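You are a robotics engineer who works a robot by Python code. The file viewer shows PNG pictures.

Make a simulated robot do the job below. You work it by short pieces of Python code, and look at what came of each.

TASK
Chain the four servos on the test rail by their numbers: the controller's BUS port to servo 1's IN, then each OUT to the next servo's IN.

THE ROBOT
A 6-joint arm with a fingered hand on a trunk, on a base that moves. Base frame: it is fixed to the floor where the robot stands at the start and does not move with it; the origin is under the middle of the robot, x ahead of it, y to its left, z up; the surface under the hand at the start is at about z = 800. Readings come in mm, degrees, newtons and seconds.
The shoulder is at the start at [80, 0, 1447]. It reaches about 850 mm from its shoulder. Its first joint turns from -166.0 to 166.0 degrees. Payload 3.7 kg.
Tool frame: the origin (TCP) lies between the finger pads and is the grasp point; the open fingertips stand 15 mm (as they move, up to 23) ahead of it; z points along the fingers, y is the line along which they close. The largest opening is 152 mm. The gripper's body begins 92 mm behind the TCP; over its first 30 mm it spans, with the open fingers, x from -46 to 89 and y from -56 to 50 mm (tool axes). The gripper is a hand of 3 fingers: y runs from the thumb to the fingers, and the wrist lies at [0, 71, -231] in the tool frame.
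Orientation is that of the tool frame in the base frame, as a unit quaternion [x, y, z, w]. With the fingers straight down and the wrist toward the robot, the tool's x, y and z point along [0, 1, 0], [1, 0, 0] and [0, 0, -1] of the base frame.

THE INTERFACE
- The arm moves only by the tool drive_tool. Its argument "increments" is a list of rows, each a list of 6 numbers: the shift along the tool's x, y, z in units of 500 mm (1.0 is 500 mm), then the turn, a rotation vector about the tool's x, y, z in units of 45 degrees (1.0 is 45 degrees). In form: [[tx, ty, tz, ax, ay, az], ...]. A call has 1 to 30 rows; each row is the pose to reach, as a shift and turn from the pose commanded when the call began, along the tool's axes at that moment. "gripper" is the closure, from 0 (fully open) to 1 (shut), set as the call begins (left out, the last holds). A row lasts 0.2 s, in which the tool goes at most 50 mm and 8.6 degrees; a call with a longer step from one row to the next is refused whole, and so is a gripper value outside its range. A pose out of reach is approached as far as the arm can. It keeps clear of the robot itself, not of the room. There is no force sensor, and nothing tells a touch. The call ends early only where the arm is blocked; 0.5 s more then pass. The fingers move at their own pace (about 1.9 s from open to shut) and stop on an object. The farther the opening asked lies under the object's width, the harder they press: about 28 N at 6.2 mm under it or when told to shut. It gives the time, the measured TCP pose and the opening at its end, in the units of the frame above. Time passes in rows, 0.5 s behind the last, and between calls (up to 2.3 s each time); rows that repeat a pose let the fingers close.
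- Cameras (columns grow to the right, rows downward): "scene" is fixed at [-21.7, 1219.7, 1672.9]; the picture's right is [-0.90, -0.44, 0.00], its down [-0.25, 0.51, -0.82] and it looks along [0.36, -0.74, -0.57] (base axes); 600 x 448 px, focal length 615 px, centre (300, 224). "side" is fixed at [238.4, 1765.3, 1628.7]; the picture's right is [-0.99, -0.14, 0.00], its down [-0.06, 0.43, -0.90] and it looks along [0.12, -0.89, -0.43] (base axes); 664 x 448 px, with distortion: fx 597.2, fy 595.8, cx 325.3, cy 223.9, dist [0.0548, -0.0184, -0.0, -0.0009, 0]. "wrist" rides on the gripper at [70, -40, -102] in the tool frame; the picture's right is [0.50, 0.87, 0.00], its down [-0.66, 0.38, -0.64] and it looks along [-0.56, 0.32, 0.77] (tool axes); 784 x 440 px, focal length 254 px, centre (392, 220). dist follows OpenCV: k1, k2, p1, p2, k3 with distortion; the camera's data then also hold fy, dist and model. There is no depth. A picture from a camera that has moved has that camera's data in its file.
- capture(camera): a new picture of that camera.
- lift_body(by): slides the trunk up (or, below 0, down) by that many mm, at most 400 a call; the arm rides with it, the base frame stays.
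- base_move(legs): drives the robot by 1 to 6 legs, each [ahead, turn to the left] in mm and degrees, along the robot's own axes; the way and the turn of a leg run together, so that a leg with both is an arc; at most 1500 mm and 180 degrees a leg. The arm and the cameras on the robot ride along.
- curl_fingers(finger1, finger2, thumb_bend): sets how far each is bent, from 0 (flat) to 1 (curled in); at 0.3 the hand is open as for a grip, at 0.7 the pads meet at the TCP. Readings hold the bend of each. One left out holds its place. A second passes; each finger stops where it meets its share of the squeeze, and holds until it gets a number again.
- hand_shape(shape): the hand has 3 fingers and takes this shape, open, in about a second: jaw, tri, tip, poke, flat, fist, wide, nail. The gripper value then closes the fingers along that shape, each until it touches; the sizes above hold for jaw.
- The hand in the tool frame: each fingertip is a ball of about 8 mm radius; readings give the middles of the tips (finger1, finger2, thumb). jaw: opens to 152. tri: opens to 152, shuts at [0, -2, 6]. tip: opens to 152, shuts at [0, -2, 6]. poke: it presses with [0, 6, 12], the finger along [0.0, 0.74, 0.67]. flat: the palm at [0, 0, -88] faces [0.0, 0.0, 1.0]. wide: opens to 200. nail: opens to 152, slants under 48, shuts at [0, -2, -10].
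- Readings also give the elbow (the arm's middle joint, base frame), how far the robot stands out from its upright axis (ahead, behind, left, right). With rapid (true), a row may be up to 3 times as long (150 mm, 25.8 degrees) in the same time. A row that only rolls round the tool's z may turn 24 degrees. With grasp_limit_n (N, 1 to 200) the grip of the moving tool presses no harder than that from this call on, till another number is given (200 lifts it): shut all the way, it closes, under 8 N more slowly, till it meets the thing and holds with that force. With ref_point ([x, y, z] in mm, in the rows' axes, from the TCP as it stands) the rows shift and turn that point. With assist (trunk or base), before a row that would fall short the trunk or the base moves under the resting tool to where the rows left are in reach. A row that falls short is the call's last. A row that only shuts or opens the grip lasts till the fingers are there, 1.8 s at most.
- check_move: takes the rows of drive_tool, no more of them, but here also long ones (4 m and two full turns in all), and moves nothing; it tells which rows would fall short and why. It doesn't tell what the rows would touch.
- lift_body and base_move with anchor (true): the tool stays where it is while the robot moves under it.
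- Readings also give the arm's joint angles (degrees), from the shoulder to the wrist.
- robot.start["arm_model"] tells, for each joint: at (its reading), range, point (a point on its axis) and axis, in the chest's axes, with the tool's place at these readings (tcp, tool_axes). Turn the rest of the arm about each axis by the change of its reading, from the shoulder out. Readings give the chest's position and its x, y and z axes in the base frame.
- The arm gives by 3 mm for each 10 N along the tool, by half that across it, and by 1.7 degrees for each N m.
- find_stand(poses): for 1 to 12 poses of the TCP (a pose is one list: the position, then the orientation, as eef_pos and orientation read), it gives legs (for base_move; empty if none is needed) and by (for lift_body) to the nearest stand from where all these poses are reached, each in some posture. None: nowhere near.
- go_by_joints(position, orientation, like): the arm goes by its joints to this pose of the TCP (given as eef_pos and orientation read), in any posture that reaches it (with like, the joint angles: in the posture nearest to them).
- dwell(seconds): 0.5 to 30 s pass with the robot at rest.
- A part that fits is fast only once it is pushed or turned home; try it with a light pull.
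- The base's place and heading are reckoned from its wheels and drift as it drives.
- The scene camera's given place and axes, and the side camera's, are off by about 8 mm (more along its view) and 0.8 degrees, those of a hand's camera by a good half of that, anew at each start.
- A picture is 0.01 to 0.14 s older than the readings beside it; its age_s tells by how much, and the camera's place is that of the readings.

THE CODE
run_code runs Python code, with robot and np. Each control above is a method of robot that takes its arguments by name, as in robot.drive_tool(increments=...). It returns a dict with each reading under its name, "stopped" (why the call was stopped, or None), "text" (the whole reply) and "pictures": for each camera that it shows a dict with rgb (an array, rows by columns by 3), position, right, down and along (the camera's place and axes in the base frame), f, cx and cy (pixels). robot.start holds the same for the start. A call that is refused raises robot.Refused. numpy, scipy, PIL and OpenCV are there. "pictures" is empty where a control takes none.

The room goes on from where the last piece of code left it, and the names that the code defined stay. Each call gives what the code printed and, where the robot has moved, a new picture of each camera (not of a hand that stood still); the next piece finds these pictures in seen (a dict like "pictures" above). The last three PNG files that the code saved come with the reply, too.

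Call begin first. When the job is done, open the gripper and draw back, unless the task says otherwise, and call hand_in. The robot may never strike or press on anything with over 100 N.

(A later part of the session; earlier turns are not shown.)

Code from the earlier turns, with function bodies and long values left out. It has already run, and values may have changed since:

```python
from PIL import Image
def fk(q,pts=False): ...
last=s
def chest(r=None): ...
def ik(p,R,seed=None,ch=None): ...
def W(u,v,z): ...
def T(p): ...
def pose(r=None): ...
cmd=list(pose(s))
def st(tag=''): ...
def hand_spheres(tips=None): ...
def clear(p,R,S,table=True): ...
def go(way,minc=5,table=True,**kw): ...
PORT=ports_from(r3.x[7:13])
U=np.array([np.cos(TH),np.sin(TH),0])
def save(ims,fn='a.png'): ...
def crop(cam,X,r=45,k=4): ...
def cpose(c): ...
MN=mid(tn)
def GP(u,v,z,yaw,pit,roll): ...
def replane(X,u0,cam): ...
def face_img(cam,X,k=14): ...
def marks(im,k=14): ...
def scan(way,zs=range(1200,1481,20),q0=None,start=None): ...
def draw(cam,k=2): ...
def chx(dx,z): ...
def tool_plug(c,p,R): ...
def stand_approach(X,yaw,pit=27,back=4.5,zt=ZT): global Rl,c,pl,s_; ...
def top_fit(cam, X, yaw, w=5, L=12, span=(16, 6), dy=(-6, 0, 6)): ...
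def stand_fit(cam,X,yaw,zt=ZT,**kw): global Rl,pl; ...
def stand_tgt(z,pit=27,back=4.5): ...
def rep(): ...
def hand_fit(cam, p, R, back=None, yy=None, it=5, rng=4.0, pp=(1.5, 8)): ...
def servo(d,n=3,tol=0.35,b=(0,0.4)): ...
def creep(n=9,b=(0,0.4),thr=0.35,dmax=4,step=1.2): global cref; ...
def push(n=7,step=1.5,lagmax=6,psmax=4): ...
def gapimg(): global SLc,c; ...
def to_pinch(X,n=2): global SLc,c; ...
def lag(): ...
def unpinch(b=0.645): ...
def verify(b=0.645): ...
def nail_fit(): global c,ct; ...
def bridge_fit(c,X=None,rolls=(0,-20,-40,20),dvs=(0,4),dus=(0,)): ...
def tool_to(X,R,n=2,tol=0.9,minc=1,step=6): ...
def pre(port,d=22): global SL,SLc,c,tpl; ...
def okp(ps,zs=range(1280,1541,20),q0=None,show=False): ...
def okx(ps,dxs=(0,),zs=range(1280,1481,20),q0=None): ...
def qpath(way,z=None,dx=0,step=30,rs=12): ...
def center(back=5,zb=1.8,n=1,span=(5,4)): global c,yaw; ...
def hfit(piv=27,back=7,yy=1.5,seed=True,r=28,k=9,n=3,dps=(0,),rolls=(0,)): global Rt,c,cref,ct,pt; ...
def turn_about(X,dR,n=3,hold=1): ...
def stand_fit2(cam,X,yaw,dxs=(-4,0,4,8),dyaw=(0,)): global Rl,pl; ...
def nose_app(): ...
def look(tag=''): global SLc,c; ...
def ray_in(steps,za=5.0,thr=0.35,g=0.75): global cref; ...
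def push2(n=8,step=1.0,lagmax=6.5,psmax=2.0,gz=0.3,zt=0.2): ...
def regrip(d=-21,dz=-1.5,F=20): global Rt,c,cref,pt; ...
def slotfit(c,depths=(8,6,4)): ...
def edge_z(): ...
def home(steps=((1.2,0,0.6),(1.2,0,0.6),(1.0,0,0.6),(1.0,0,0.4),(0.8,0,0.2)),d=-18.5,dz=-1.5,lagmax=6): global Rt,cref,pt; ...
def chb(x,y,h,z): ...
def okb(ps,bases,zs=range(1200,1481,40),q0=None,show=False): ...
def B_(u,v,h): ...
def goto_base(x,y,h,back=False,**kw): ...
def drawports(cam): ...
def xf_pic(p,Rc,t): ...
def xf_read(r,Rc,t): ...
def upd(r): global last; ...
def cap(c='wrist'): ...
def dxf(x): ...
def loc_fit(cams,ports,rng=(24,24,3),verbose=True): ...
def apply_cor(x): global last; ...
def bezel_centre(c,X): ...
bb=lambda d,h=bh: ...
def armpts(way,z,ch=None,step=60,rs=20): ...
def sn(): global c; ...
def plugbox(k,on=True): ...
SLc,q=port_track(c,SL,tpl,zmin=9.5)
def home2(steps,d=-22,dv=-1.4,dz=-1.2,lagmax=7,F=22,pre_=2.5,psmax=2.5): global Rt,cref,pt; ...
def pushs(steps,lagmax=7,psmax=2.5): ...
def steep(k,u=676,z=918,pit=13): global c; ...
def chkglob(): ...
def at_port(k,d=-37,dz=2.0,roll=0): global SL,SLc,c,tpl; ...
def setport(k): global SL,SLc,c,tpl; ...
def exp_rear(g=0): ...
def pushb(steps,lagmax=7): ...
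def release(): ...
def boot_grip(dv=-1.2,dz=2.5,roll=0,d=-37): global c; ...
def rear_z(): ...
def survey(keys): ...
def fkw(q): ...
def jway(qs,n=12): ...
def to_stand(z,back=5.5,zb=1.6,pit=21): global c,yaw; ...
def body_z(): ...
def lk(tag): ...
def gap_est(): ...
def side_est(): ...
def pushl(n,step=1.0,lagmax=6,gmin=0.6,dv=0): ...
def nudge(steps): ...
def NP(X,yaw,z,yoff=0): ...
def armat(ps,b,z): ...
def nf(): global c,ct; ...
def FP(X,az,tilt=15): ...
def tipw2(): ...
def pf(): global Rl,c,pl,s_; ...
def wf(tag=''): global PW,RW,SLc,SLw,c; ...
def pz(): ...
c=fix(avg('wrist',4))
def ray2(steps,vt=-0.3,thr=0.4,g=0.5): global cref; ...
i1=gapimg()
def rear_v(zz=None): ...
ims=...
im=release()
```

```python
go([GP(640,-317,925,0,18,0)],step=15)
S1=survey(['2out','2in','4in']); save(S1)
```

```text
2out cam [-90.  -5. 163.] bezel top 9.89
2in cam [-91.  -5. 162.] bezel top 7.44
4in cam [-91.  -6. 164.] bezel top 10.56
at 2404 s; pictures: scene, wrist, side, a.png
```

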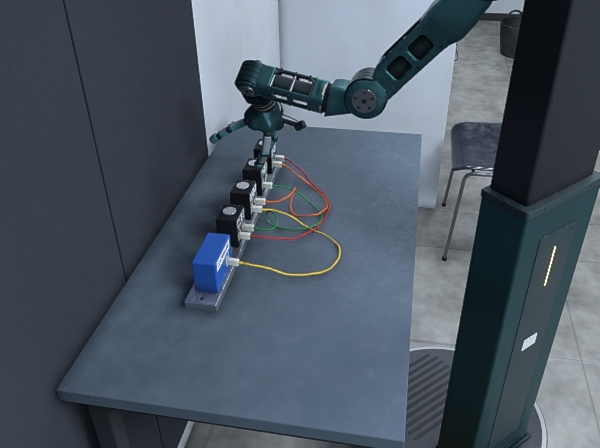

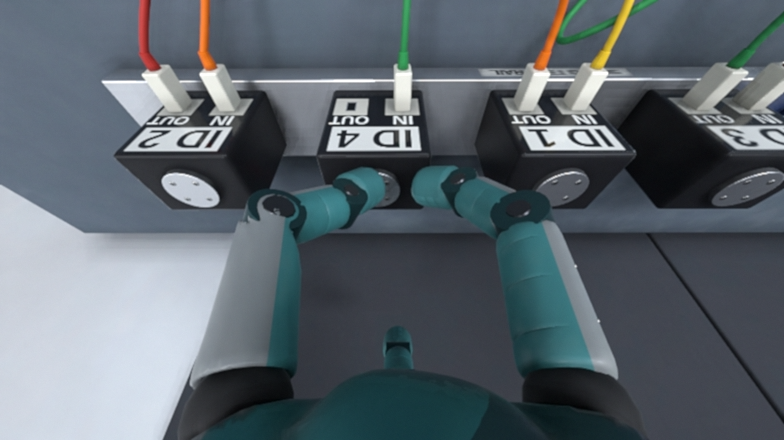

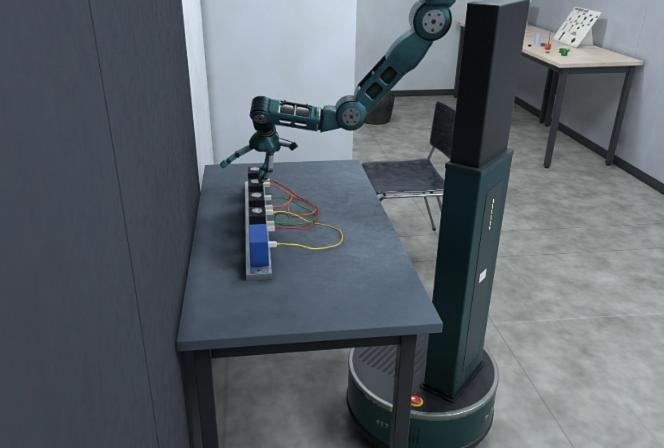

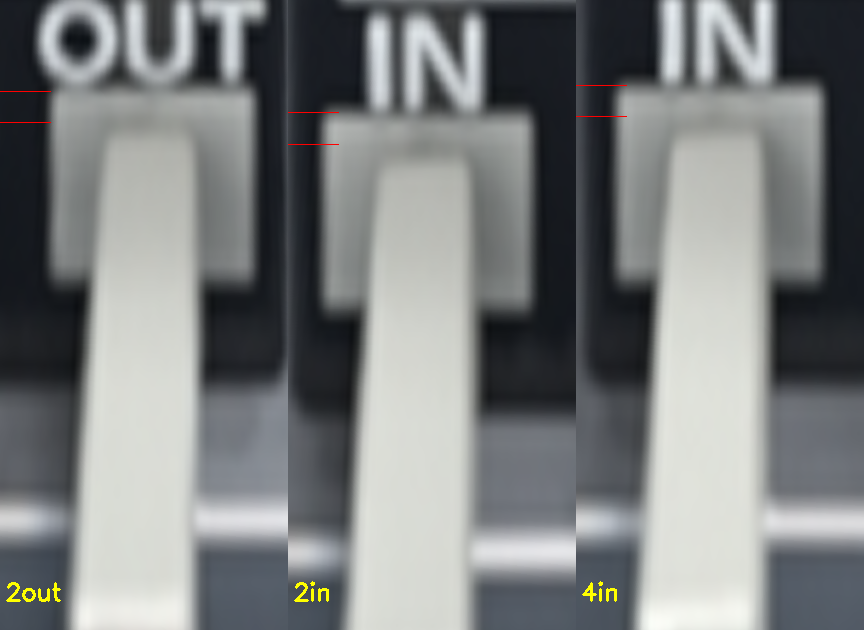

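```python
S2=survey(['1out','1in','3out','3in']); save(S2)
```

```text
1out cam [-92.  -5. 164.] bezel top 12.0
1in cam [-92.  -3. 161.] bezel top 8.78
3out cam [-92.  -3. 163.] bezel top 14.67
3in cam [-93.  -3. 162.] bezel top 9.78
at 2411 s; pictures: scene, wrist, side, a.png
```

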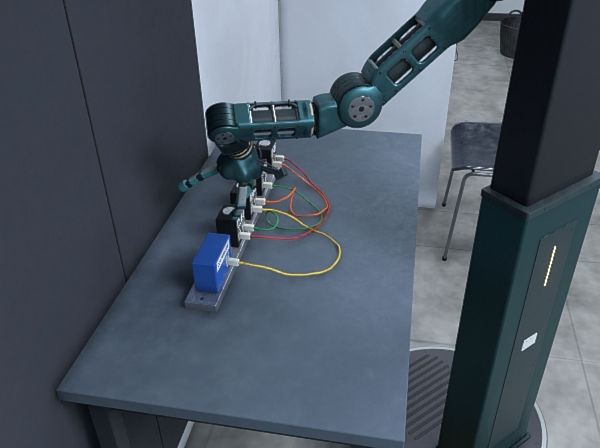

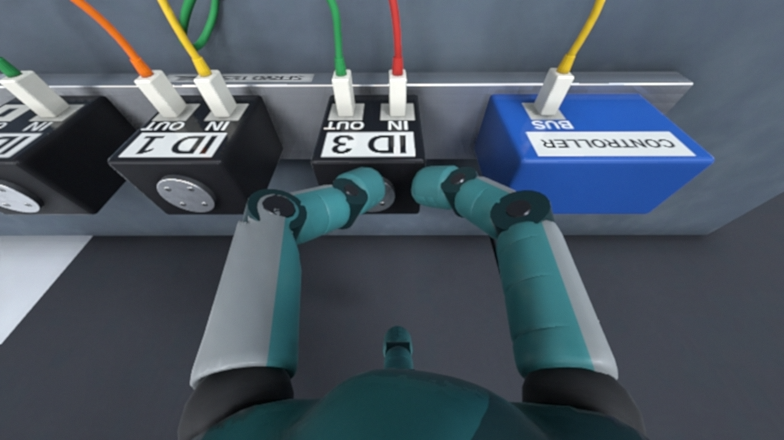

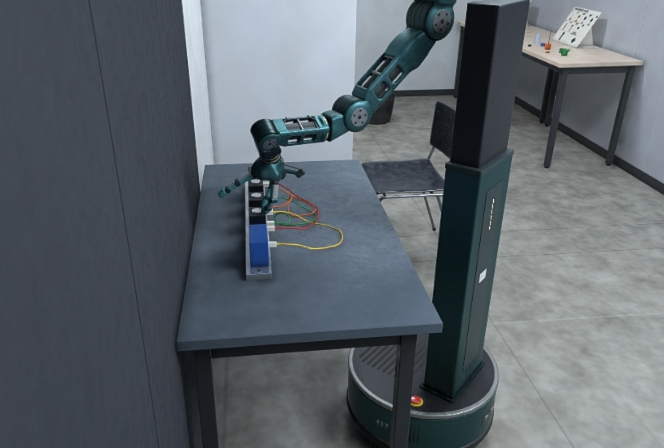

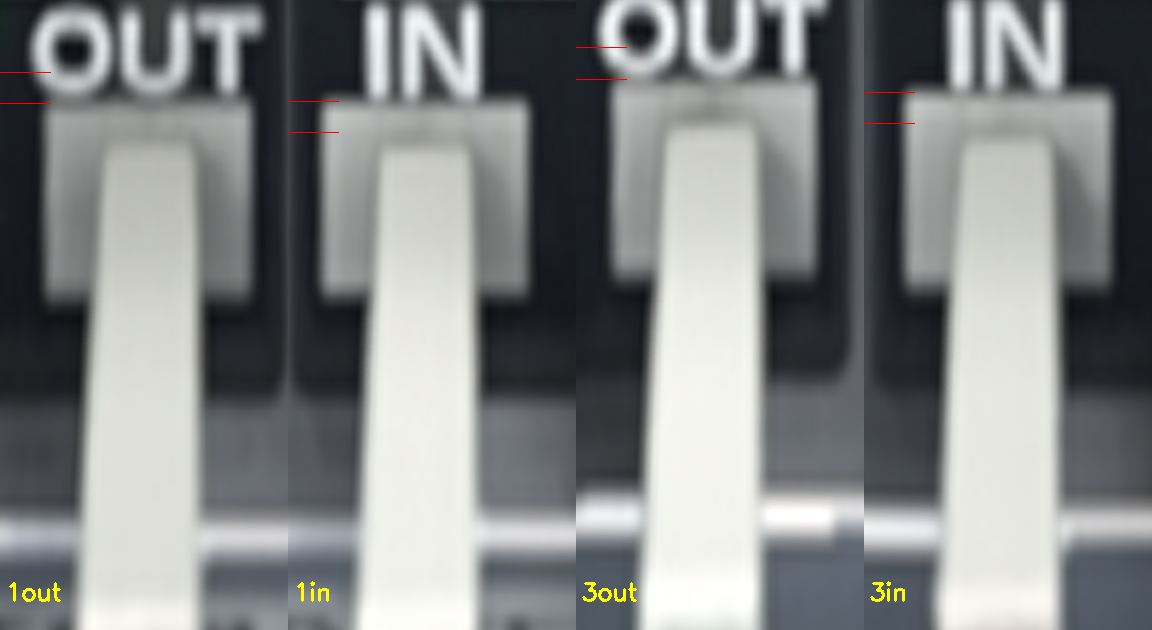

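```python
S3=survey(['bus']); save(S3+[S2[3],S1[0]]); st()
```

```text
bus cam [-105.   -5.  157.] bezel top 14.56
 t 2412.9 T [671.97 157.44 921.6 ] err [-1.59 -2.83 -1.23] rerr [ 0.01  0.22 -0.19] open 15.6 q [ -76.1   49.     0.    34.7  -26.  -106.7  -25.6] chest [126.56, 27.56, 1415.4]
at 2413 s; pictures: scene, wrist, side, a.png
```

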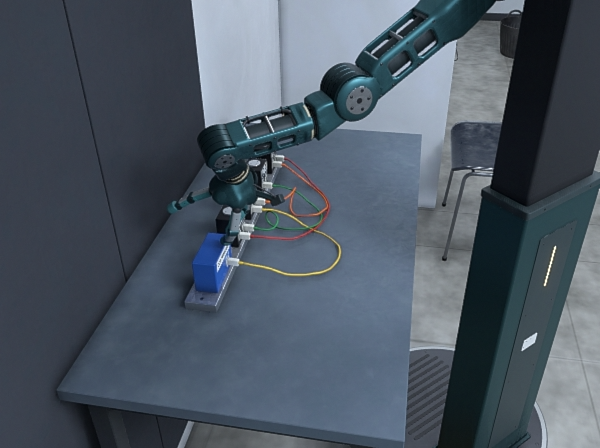

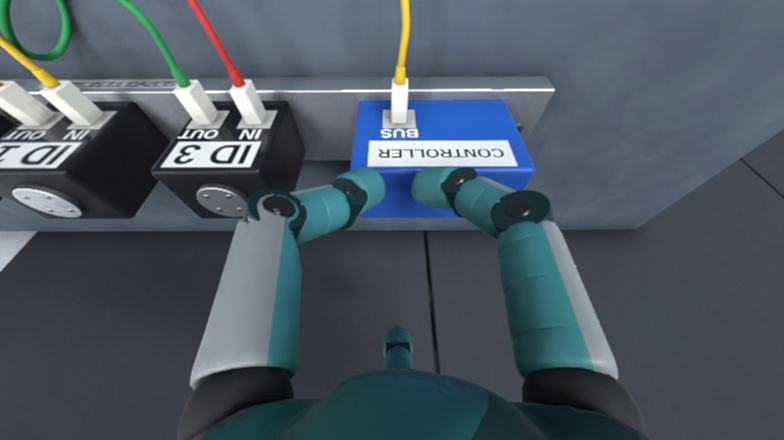

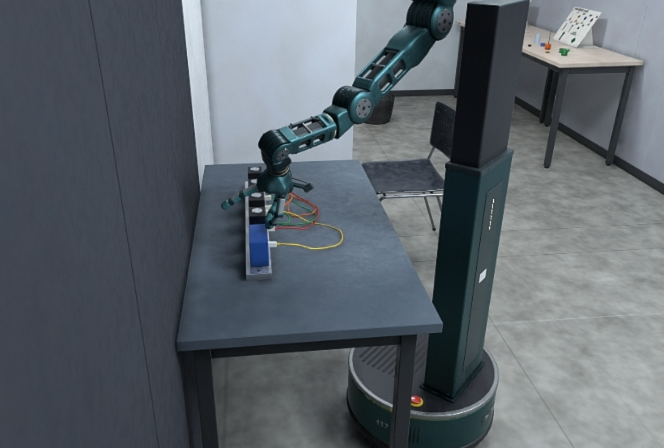

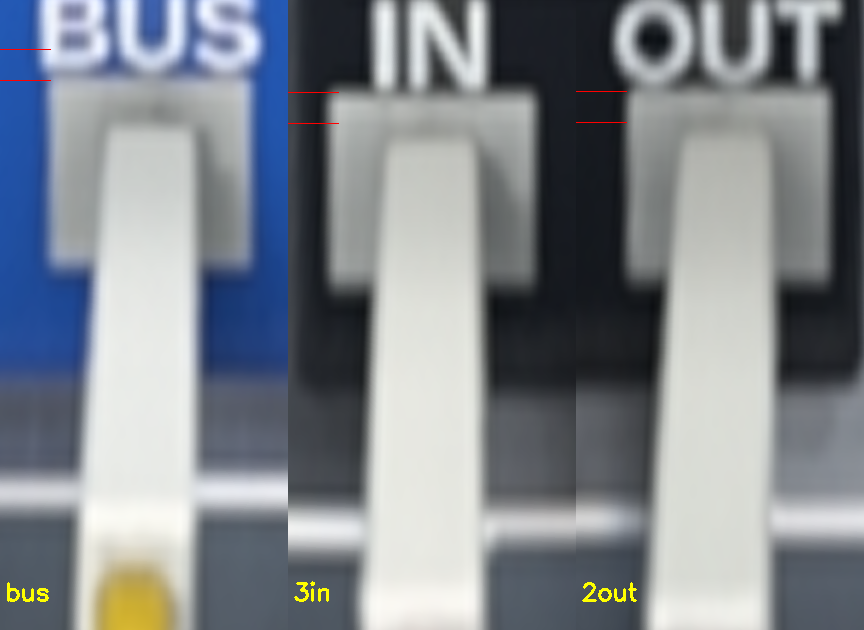

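```python
X=PORT['bus']+1.3*U; u,v,z=T(X)
okp([GP(635,v,920,0,20,0),GP(u-35,v-1.5,z+32,0,22,0),GP(u-35,v-1.5,z+2,0,22,0),GP(u-25,v-1.5,z+2,0,22,0)],zs=[1380,1400,1415,1430],show=True)
go([GP(635,v,920,0,20,0)],step=12)
i1=at_port('bus',d=-35); setport('bus'); im=gapimg(); print(edge_z(),rear_z(),exp_rear(),np.array(rear_v()).ravel(),gap_est()); st()
save([i1]); save([im],'b.png')
```

```text
1380 [ -79.   38.    0.   49.  -28. -106.  -22.]
1400 [ -79.   39.    0.   42.  -27. -101.  -19.]
1415 [-79.  41.   0.  34. -27. -96. -16.]
1430 [-79.  46.   0.  21. -27. -89. -13.]
[(1380, 27), (1400, 14), (1415, 4), (1430, 'ok1')]
Traceback (most recent call last):
  File "code500", line 3, in <module>
    go([GP(635,v,920,0,20,0)],step=12)
    ~~^^^^^^^^^^^^^^^^^^^^^^^^^^^^^^^^
  File "code16", line 36, in go
    if worst>1: raise RuntimeError(f'unreachable {worst} {q}')
                ^^^^^^^^^^^^^^^^^^^^^^^^^^^^^^^^^^^^^^^^^^^^^^
RuntimeError: unreachable 3.3206316967724656 [ -79.24   37.34    0.     57.96  -28.79 -115.    -26.91]
at 2413 s; pictures: none, as the robot has not moved
```

```python
S=hand_spheres(); q0=np.array(last['joint angles'])
for (uu,zz,pp) in [(655,912,20),(650,908,20),(645,905,22),(645,905,24),(640,895,22),(640,895,24),(634,877,22),(634,859,22),(634,847,22)]:
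    p,R=GP(uu,v-1.5,zz,0,pp,0); q=q0.copy()
    for k in range(3): q,e=ik(p,R,q)
    print(uu,zz,pp,q.round(0),round(e,1),clear(p,R,S))
```

```text
655 912 20 [-164.   41.    0.   60.  -38. -101.  -41.] 34.1 (11.73100051139059, 'ctl')
650 908 20 [-164.   39.    0.   61.  -37. -102.  -41.] 35.6 (12.670692046285243, 'ctl')
645 905 22 [-164.   37.    0.   66.  -37. -102.  -41.] 39.7 (15.71219856646804, 'ctl')
645 905 24 [-164.   35.    0.   69.  -38. -101.  -41.] 42.2 (15.688882318520925, 'ctl')
640 895 22 [-164.   36.    0.   65.  -37. -100.  -41.] 41.2 (19.123969951631125, 'ctl')
640 895 24 [-164.   34.    0.   68.  -37. -100.  -40.] 43.7 (19.10726361109971, 'ctl')
634 877 22 [-164.   35.    0.   63.  -36.  -98.  -39.] 43.0 (19.221794055555755, 'pbus')
634 859 22 [-164.   36.    0.   58.  -36.  -93.  -38.] 43.0 (5.485812168189428, 'pbus')
634 847 22 [-164.   36.    0.   54.  -35.  -90.  -36.] 43.0 (3.004036255195274, 'cbus')
at 2413 s; pictures: none, as the robot has not moved
```

```python
chkglob(); q0=np.array(robot.start['arm_model']['at'],float)
cc_,CC_=chest(); a_,b_=fk(np.array(last['joint angles'])); print('fk check',(cc_+CC_@a_-pose()[0]).round(1))
def _t():
    S=hand_spheres()
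    for (uu,zz,pp) in [(655,912,20),(650,908,20),(645,905,22),(645,905,24),(640,895,22),(640,895,24),(634,877,22),(634,859,22),(634,847,22)]:
        p,R=GP(uu,T(PORT['bus'])[1]-1.5,zz,0,pp,0); q=np.array(last['joint angles'])
        for k in range(3): q,e=ik(p,R,q)
        print(uu,zz,pp,q.round(0),round(e,1),clear(p,R,S))
_t()
```

```text
restoring ['q0']
fk check [-0.4  0.1  1.3]
655 912 20 [ -78.   41.    0.   49.  -28. -110.  -26.] 0.0 (11.73100051139059, 'ctl')
650 908 20 [ -78.   40.    0.   50.  -28. -111.  -25.] 0.0 (12.670692046285243, 'ctl')
645 905 22 [ -79.   37.    0.   55.  -29. -111.  -25.] 0.0 (15.71219856646804, 'ctl')
645 905 24 [ -80.   36.    0.   57.  -30. -111.  -24.] 0.0 (15.688882318520925, 'ctl')
640 895 22 [ -79.   37.    0.   54.  -29. -110.  -23.] 0.0 (19.123969951631125, 'ctl')
640 895 24 [ -80.   35.    0.   57.  -29. -109.  -23.] 0.0 (19.10726361109971, 'ctl')
634 877 22 [ -80.   36.    0.   51.  -28. -107.  -21.] 0.0 (19.221794055555755, 'pbus')
634 859 22 [ -80.   37.    0.   45.  -27. -102.  -19.] 0.0 (5.485812168189428, 'pbus')
634 847 22 [-80.  39.   0.  40. -27. -99. -17.] 0.0 (3.004036255195274, 'cbus')
at 2413 s; pictures: none, as the robot has not moved
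```

```python
vb=T(PORT['bus'])[1]
go([GP(652,vb-1.5,912,0,20,0),GP(640,vb-1.5,895,0,22,0)],step=10)
i1=at_port('bus',d=-35); setport('bus'); im=gapimg(); print(edge_z(),rear_z(),exp_rear(),np.array(rear_v()).ravel(),gap_est()); st()
save([i1]); save([im],'b.png')
```

```text
bezel 10.214285714285715 -12.0 11.428571428571429
[667.8 159.4 846.2]
6.36 -10.57 -8.6 [ -6.8    0.01   9.5  -17.8   -0.11   9.9 ] (np.float64(0.1), np.float64(-2.6))
 t 2416.6 T [637.37 155.92 863.6 ] err [-0.14 -2.84 -3.81] rerr [ 0.18 -0.13 -0.18] open 15.6 q [ -79.7   36.7    0.    45.4  -27.2 -102.3  -18.8] chest [126.57, 26.86, 1414.5]
at 2417 s; pictures: scene, wrist, side, a.png, b.png
```

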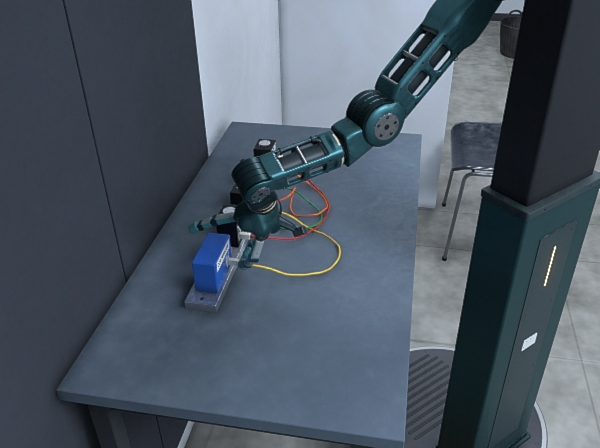

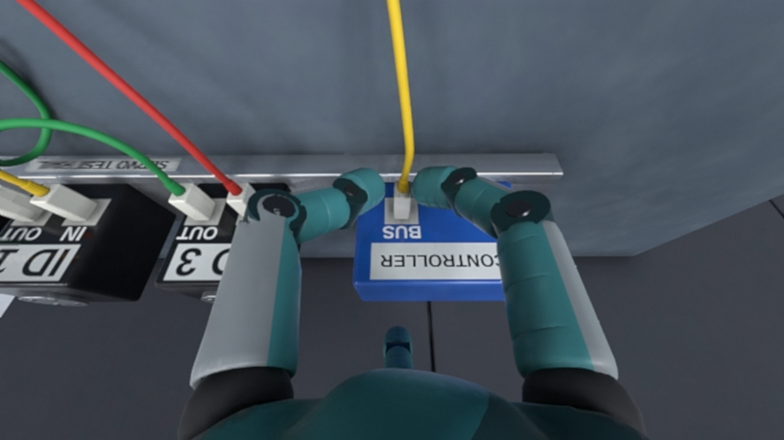

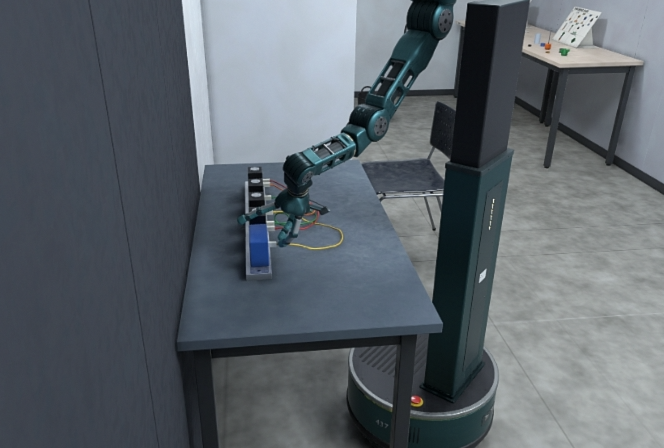

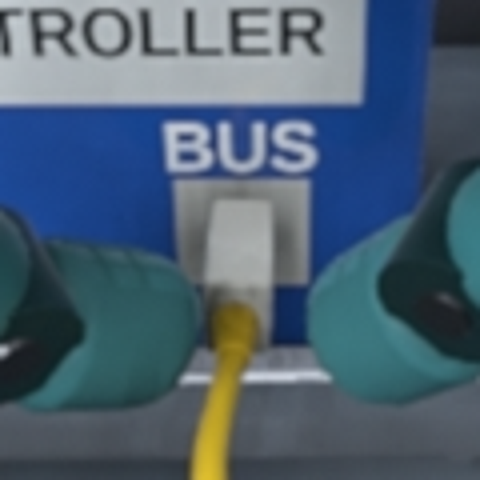

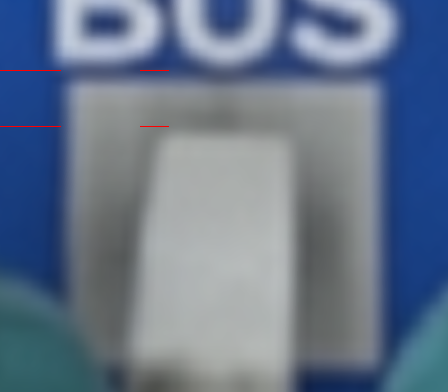

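```python
to_pinch(W(-35,-1.2,7),n=1)
i2=boot_grip(dv=-1.2,dz=2.0,roll=2,d=-34)
ph,Rh=cpose(c); print(T(ph+Rh@MN-SLc).round(1),gap_est(),np.array(rear_v()).ravel())
save(i2)
```

```text
to_pinch [-0.6  2.6 -2.7] 0.08
bend [0.66, 0.0, 0.66] tips [[14.0, 7.9, 5.3], [-99.6, 57.7, -12.7], [-0.4, -15.7, 5.7]]
to_pinch [ 1.   1.  -6.3] 0.14
to_pinch [ 1.5 -0.4  0.1] 0.16
bend [0.68, 0.0, 0.7] tips [[9.0, 4.4, 7.3], [-99.6, 57.7, -12.7], [-0.3, -9.8, 7.2]]
6.43 -12.36 -7.0 3.3 [-1.2 -1.5 -3.6]
[-35.   -0.6   1.9] (np.float64(-2.0), np.float64(-10.7)) [ -7.6   -0.08  10.   -19.6    0.15  10.2 ]
at 2422 s; pictures: scene, wrist, side, a.png
```

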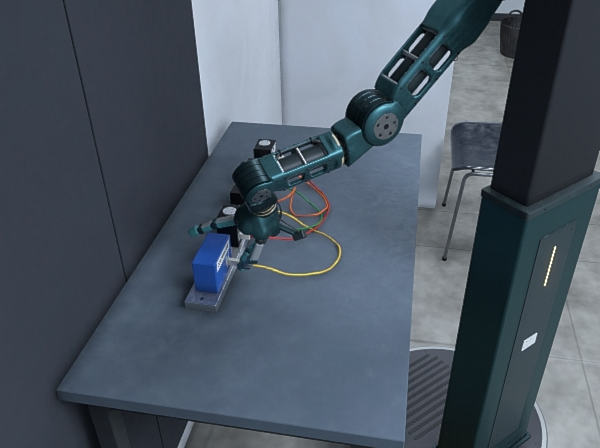

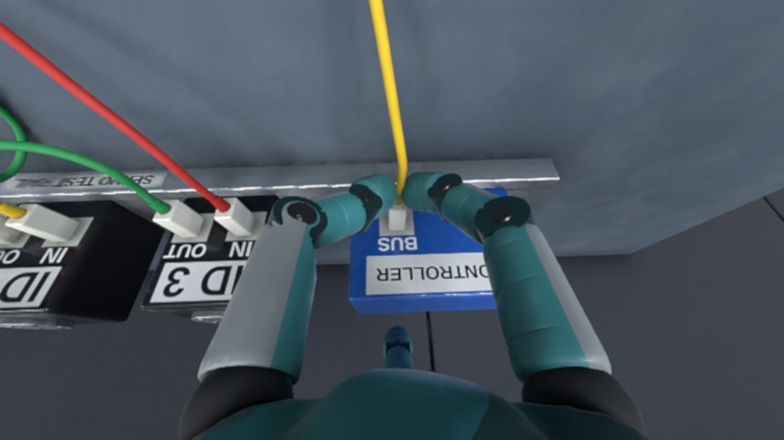

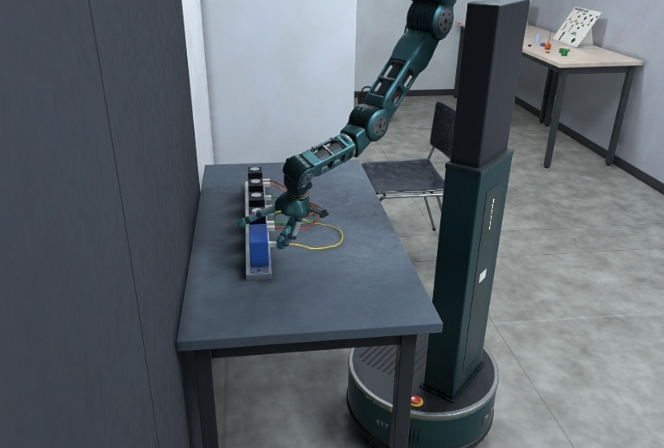

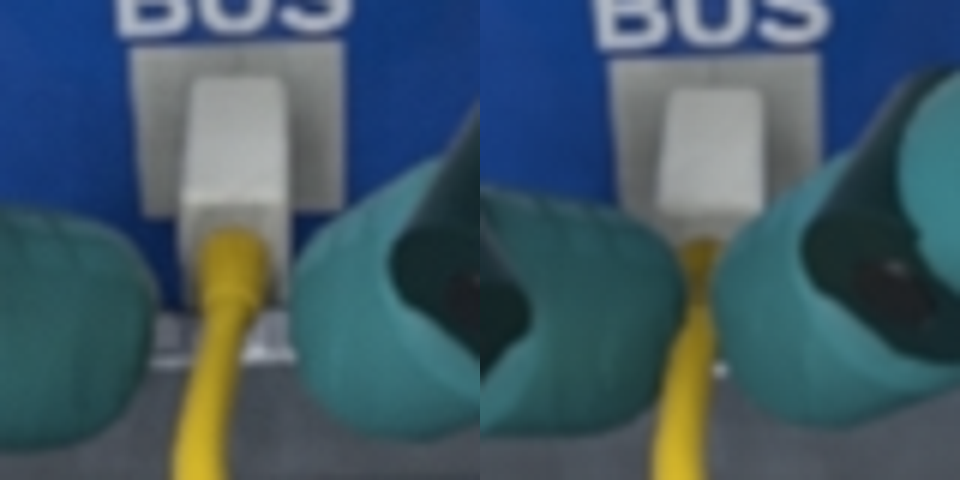

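```python
ims=[]
for s_ in [(2,-0.3,0.4),(1.5,0,0.2),(1.3,0,0),(1,0,0),(1,0,0),(0.8,0,0),(0.7,0,0),(0.7,0,0)]:
    ims+=pushb([s_],lagmax=9); print('   ',np.array(rear_v()).ravel())
    ph,Rh=cpose(c); pu=T(ph+Rh@MN-SLc)[0]; L_=(lag()+T(cpose(c)[0]-cmd[0]))/2
    if last['opening']>5.2 or pu>-29.5 or L_[0]<-6.3: break
save([ims[0],ims[len(ims)//2],ims[-1]],'b.png'); save([crop(c,SLc-20*U,r=40,k=7)])
```

```text
(2, -0.3, 0.4) edge 6.43 rear -9.36 -7.3 lag [-1.6 -1.9 -3.1] pinch [-32.5  -0.8   1.7] 3.4
    [ -7.4   -0.36   9.8  -19.3   -0.43   9.8 ]
(1.5, 0, 0.2) edge 6.43 rear -13.29 -7.5 lag [-2.3 -2.6 -2.8] pinch [-31.6  -1.    2.4] 3.0
    [ -7.3   -0.3    9.8  -19.    -0.42   9.7 ]
(1.3, 0, 0) edge 6.36 rear -9.5 -7.8 lag [-3.4 -2.9 -2.8] pinch [-31.7  -1.4   2.8] 2.2
    [ -7.2   -0.29   9.8  -18.7   -0.39   9.8 ]
(1, 0, 0) edge 6.36 rear -9.36 -7.9 lag [-4.4 -3.4 -3.1] pinch [-31.5  -1.4   2.9] 2.2
    [ -7.2   -0.3    9.9  -18.6   -0.38   9.8 ]
(1, 0, 0) edge 6.36 rear -10.0 -7.9 lag [-5.  -2.5 -3.2] pinch [-31.1  -1.3   2.8] 2.7
    [ -7.1   -0.29   9.8  -18.6   -0.29   9.9 ]
(0.8, 0, 0) edge 6.43 rear -10.0 -8.0 lag [-4.1 -3.  -1.7] pinch [-29.2  -0.4   2.4] 4.9
    [ -7.1   -0.35  10.   -18.5   -0.31  10.  ]
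at 2427 s; pictures: scene, wrist, side, b.png, a.png
```

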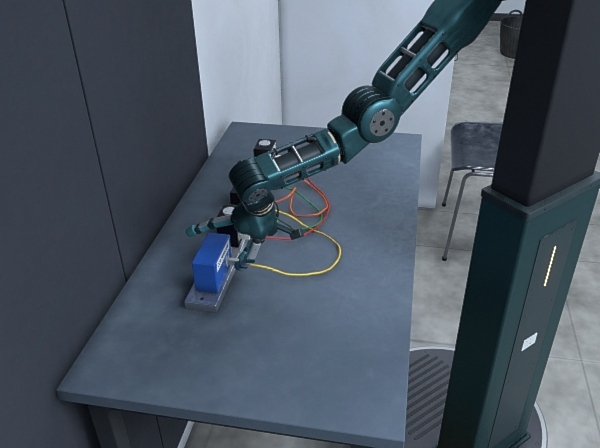

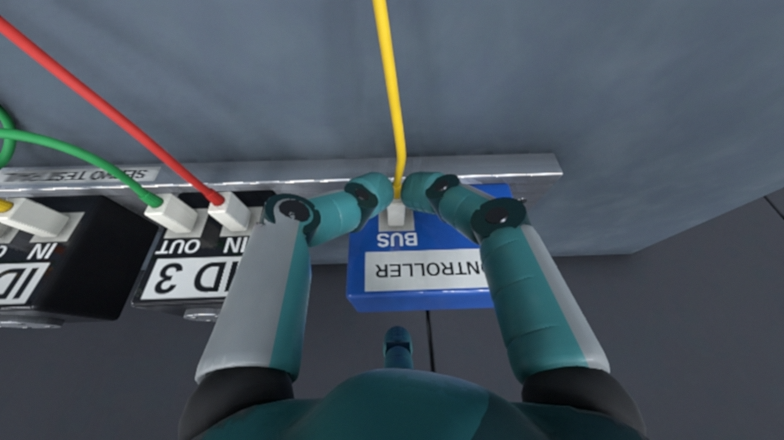

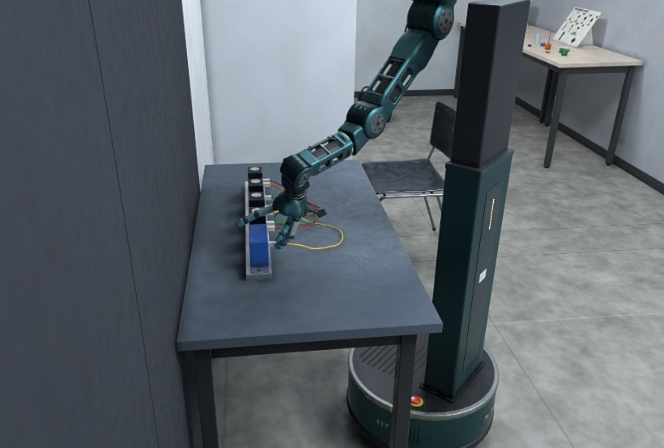

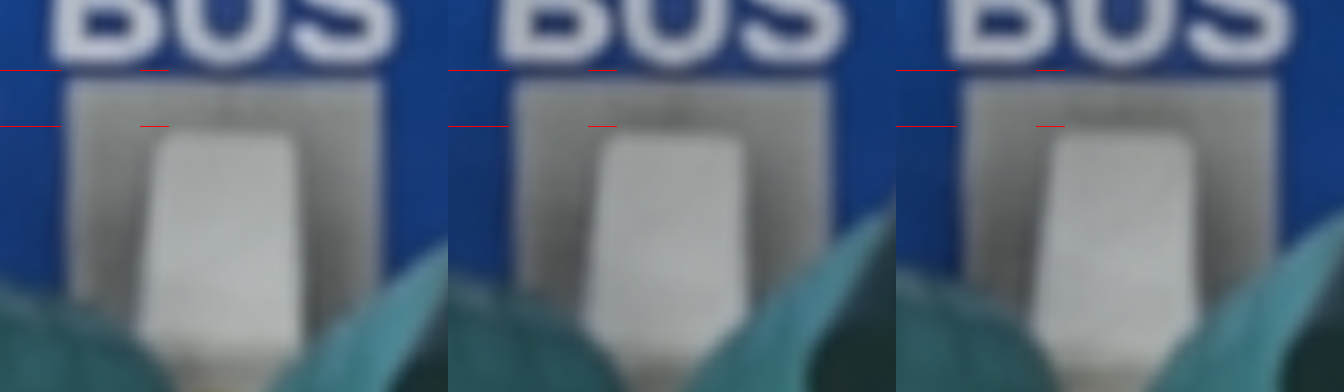

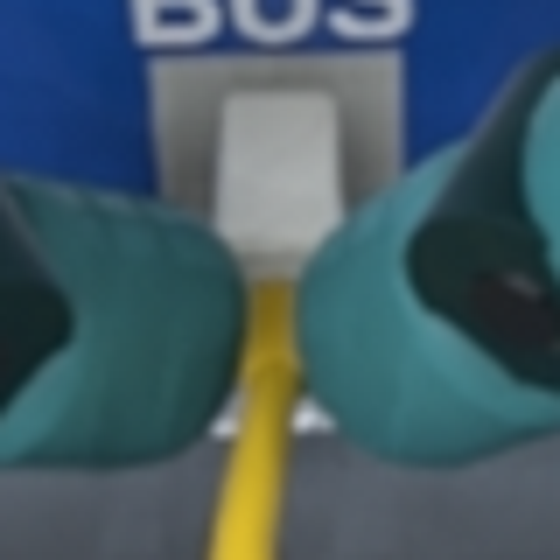

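```python
im=release()
go([GP(640,vb-1.5,895,0,22,0),GP(652,vb-1.5,912,0,20,0)],step=10)
S3b=survey(['bus']); save(S3+S3b); st()
```

```text
bend [0.66, 0.0, 0.66] tips [[13.0, 8.4, 7.3], [-99.6, 57.7, -12.7], [0.3, -15.7, 6.5]]
bend [0.65, 0.0, 0.65] tips [[14.2, 8.4, 5.3], [-99.6, 57.7, -12.7], [0.5, -18.1, 5.9]]
released 6.5 -9.64 -8.0 [-0.1 -2.1 -2. ]
bus cam [-102.   -4.  156.] bezel top 14.56
 t 2436.1 T [675.02 158.39 921.8 ] err [ 1.46 -1.87 -1.03] rerr [-0.19 -0.21  0.01] open 15.7 q [ -76.1   50.1    0.    32.4  -26.1 -105.4  -25.1] chest [126.85, 28.36, 1413.6]
at 2436 s; pictures: scene, wrist, side, a.png
```

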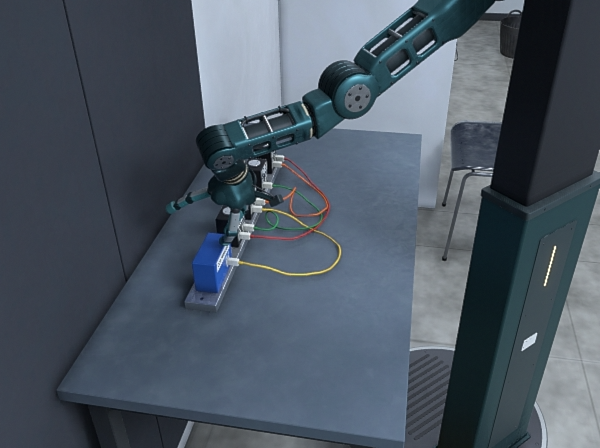

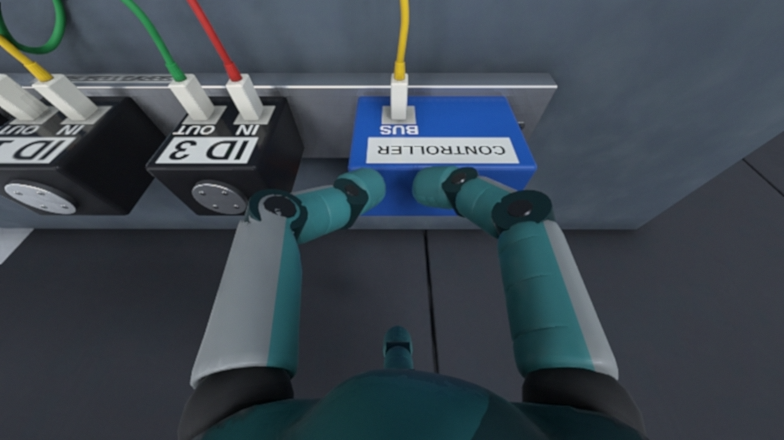

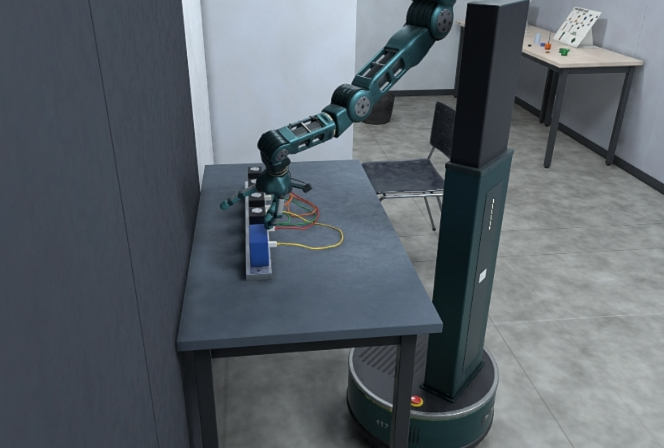

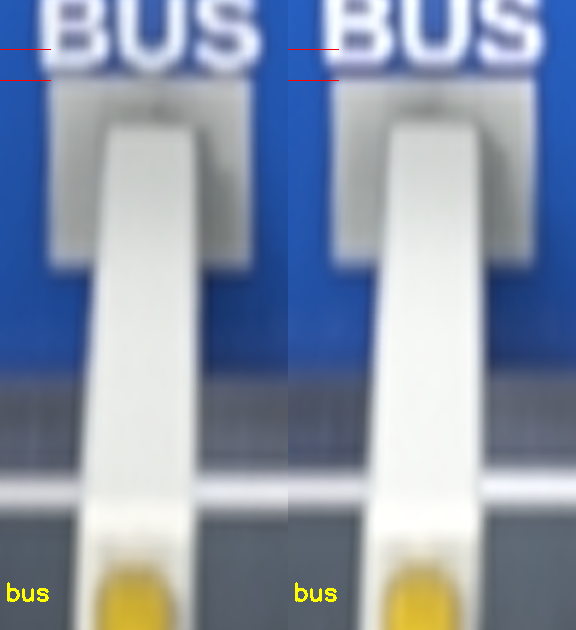

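```python
def _try(ways):
    for w in ways:
        try:
            go([GP(*a) for a in w],step=20); print('went',w); return True
        except RuntimeError as e:
            print(w,e)
            if 'short' in str(e): return False
    return False
ok_=_try([[(668,60,925,0,18,0),(630,0,950,0,28,0)],[(676,62,920,0,14,0),(640,62,925,0,18,0),(630,0,950,0,28,0)],[(676,62,920,0,14,0),(676,-50,925,0,16,0),(630,-60,950,0,28,0)]])
st()
if ok_:
    _try([[(560,-80,965,0,30,0)],[(570,-100,955,0,30,0)],[(580,-120,950,-5,30,0)]]); st()
```

```text
[(668, 60, 925, 0, 18, 0), (630, 0, 950, 0, 28, 0)] unreachable 6.4257850664254805 [ -62.71   17.2     0.     97.54  -37.86 -115.    -49.86]
[(676, 62, 920, 0, 14, 0), (640, 62, 925, 0, 18, 0), (630, 0, 950, 0, 28, 0)] unreachable 14.002899248212106 [ -62.71   17.2     0.     97.54  -37.86 -115.    -49.86]
went [(676, 62, 920, 0, 14, 0), (676, -50, 925, 0, 16, 0), (630, -60, 950, 0, 28, 0)]
 t 2439.5 T [634.79 -60.14 956.4 ] err [ 0.99 -0.14 -2.42] rerr [-0.09  0.03 -0.05] open 15.7 q [ -54.3   15.6    0.   100.1  -37.5 -112.2  -57.1] chest [127.25, 28.47, 1413.6]
[(560, -80, 965, 0, 30, 0)] unreachable 2.8538661359621096 [ -52.74    3.26    0.    120.04  -38.75 -115.    -62.11]
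went [(570, -100, 955, 0, 30, 0)]
 t 2440.9 T [573.97 -99.13 962.  ] err [ 0.47  0.87 -1.95] rerr [-0.09  0.32  0.24] open 15.7 q [ -49.3    4.5    0.   115.8  -37.5 -111.6  -63.1] chest [126.95, 28.27, 1413.6]
at 2441 s; pictures: scene, wrist, side
```

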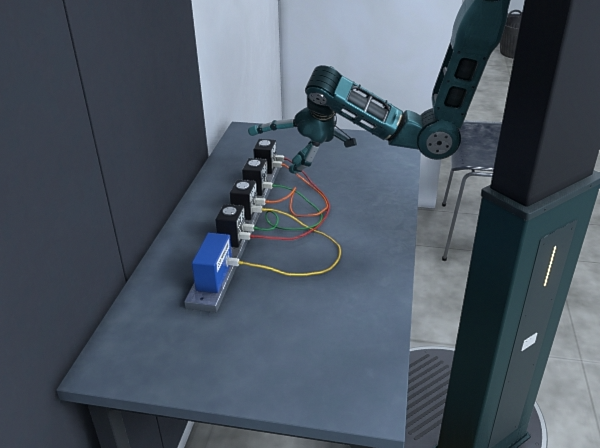

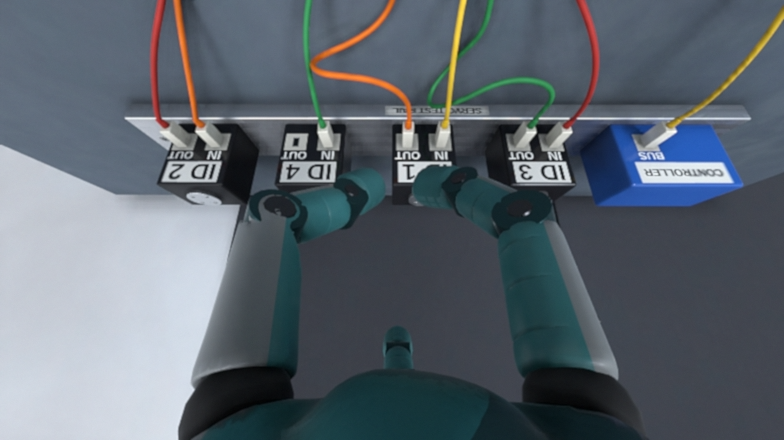

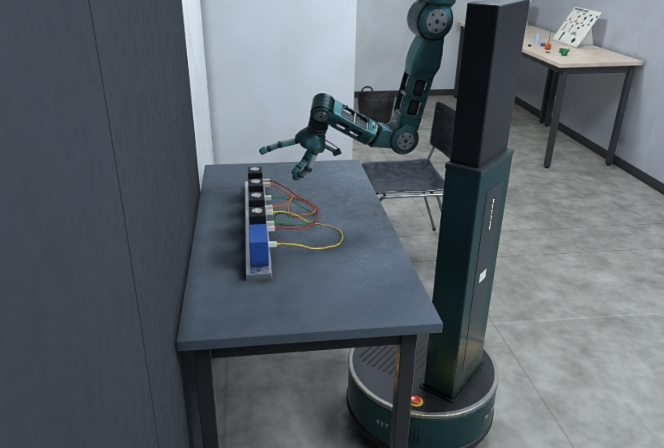

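```python
print(last['trunk travel left (down, up)'])
up_=min(130,abs(last['trunk travel left (down, up)'][1])-10)
r_=robot.lift_body(by=float(up_)); print(r_['stopped'],r_['eef_pos'])
r_=robot.drive_tool(increments=[[0,0,0,0,0,0]]*6,gripper=0,grasp_limit_n=200); print(r_['stopped'],r_['eef_pos'],r_['opening'],r_['bend'])
r_=robot.dwell(seconds=8); print(r_['eef_pos'],r_['opening'])
w_=robot.capture(camera='wrist')['pictures']['wrist']['rgb']; s_=robot.capture(camera='scene')['pictures']['scene']['rgb']
Image.fromarray(w_[:230,130:720]).resize((1770,690),Image.LANCZOS).save('a.png')
Image.fromarray(s_[120:330,160:380]).resize((880,840),Image.LANCZOS).save('b.png')
```

```text
[-773.0, 67.0]
None [581.5, 51.1, 1016.6]
None [581.8, 51.2, 1017.1] 195.8 [0.09, 0.1, 0.03]
[582.2, 51.2, 1019.3] 198.1
at 2452 s; pictures: scene, wrist, side, a.png, b.png
```

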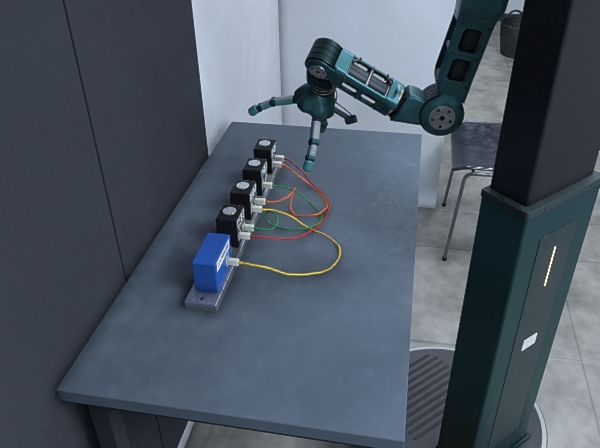

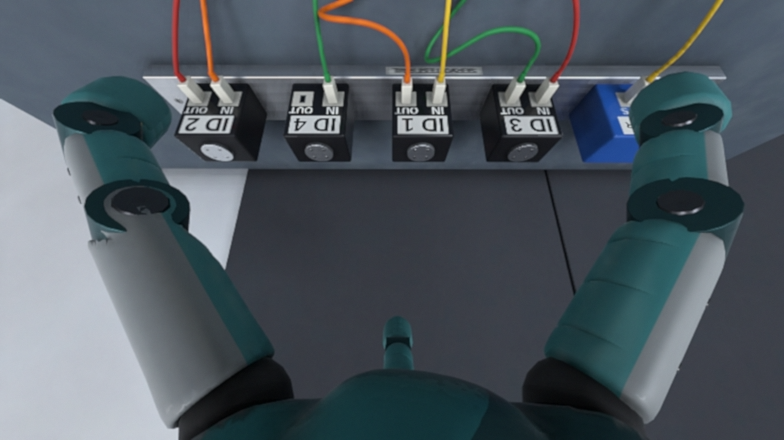

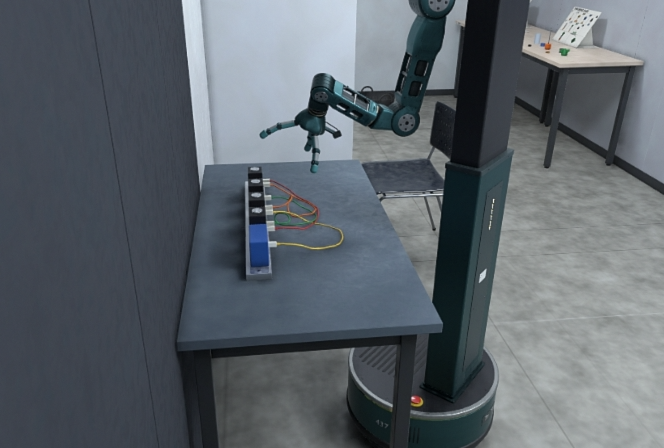

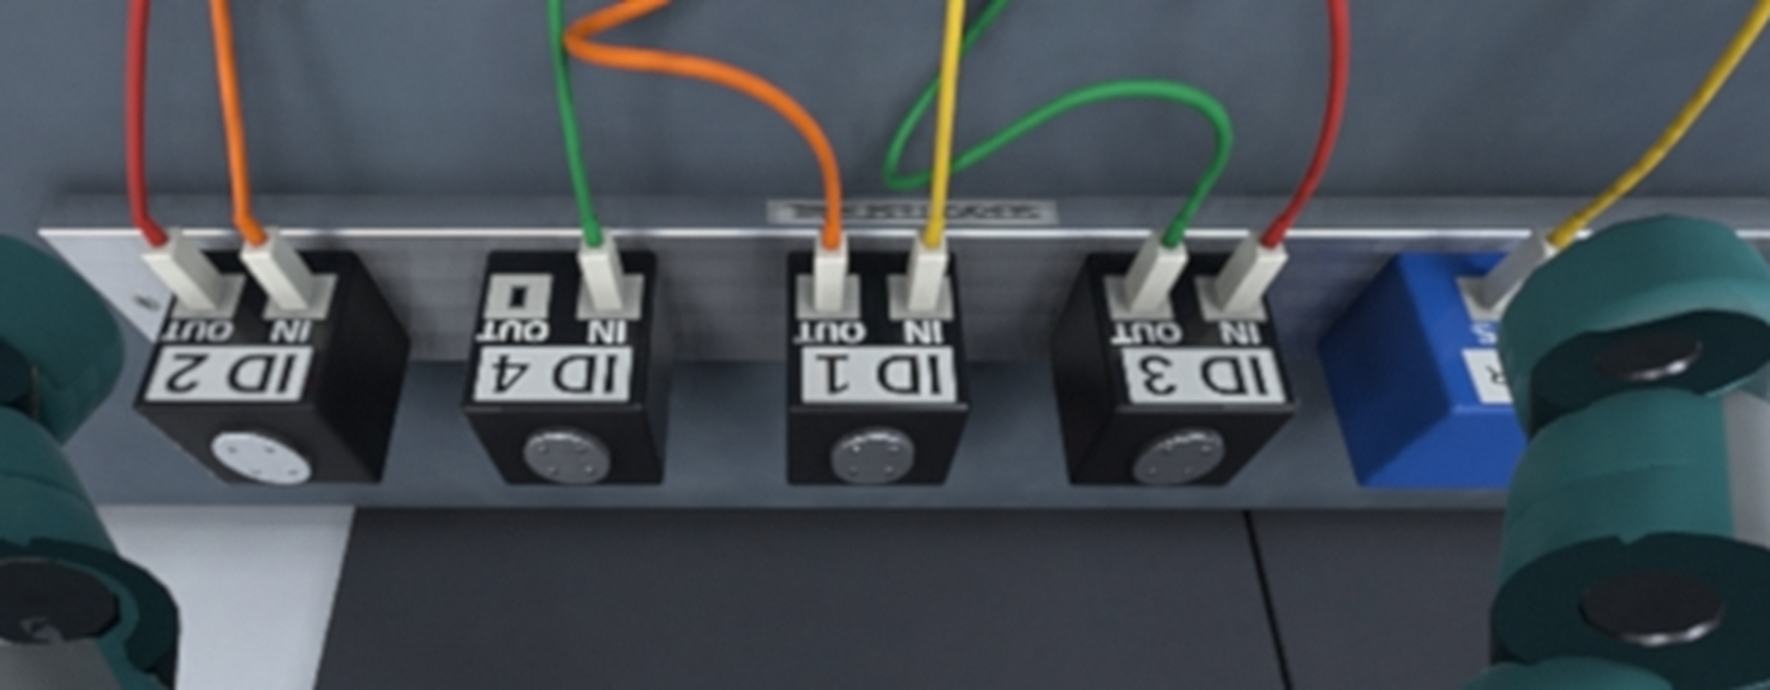

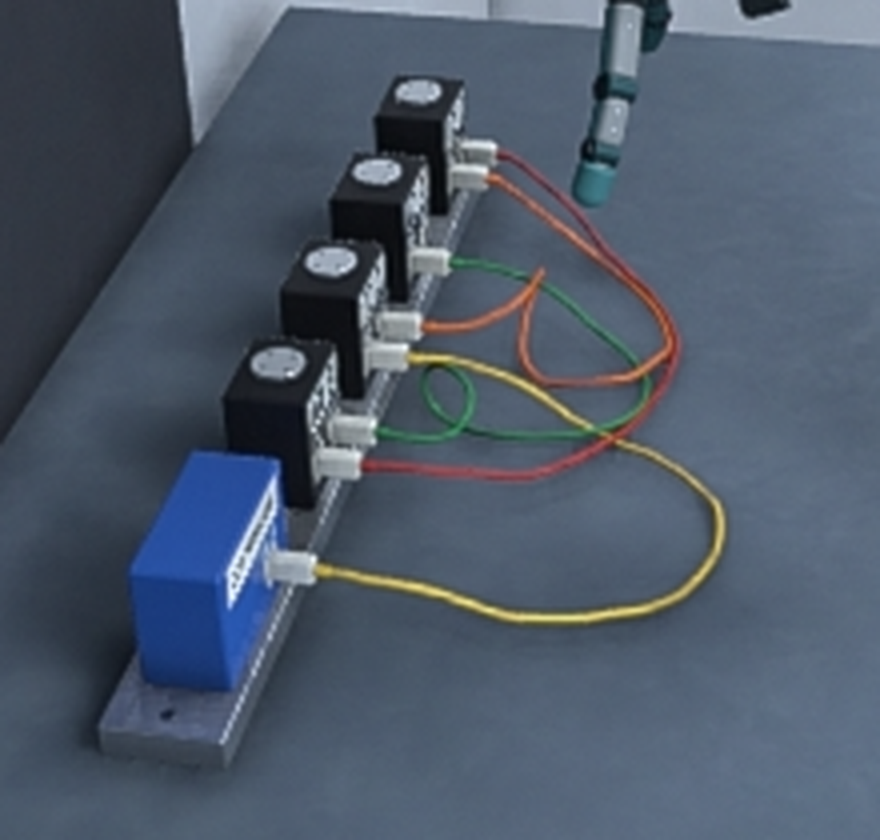

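Request:
hand_in()

```text
Handed in.
```

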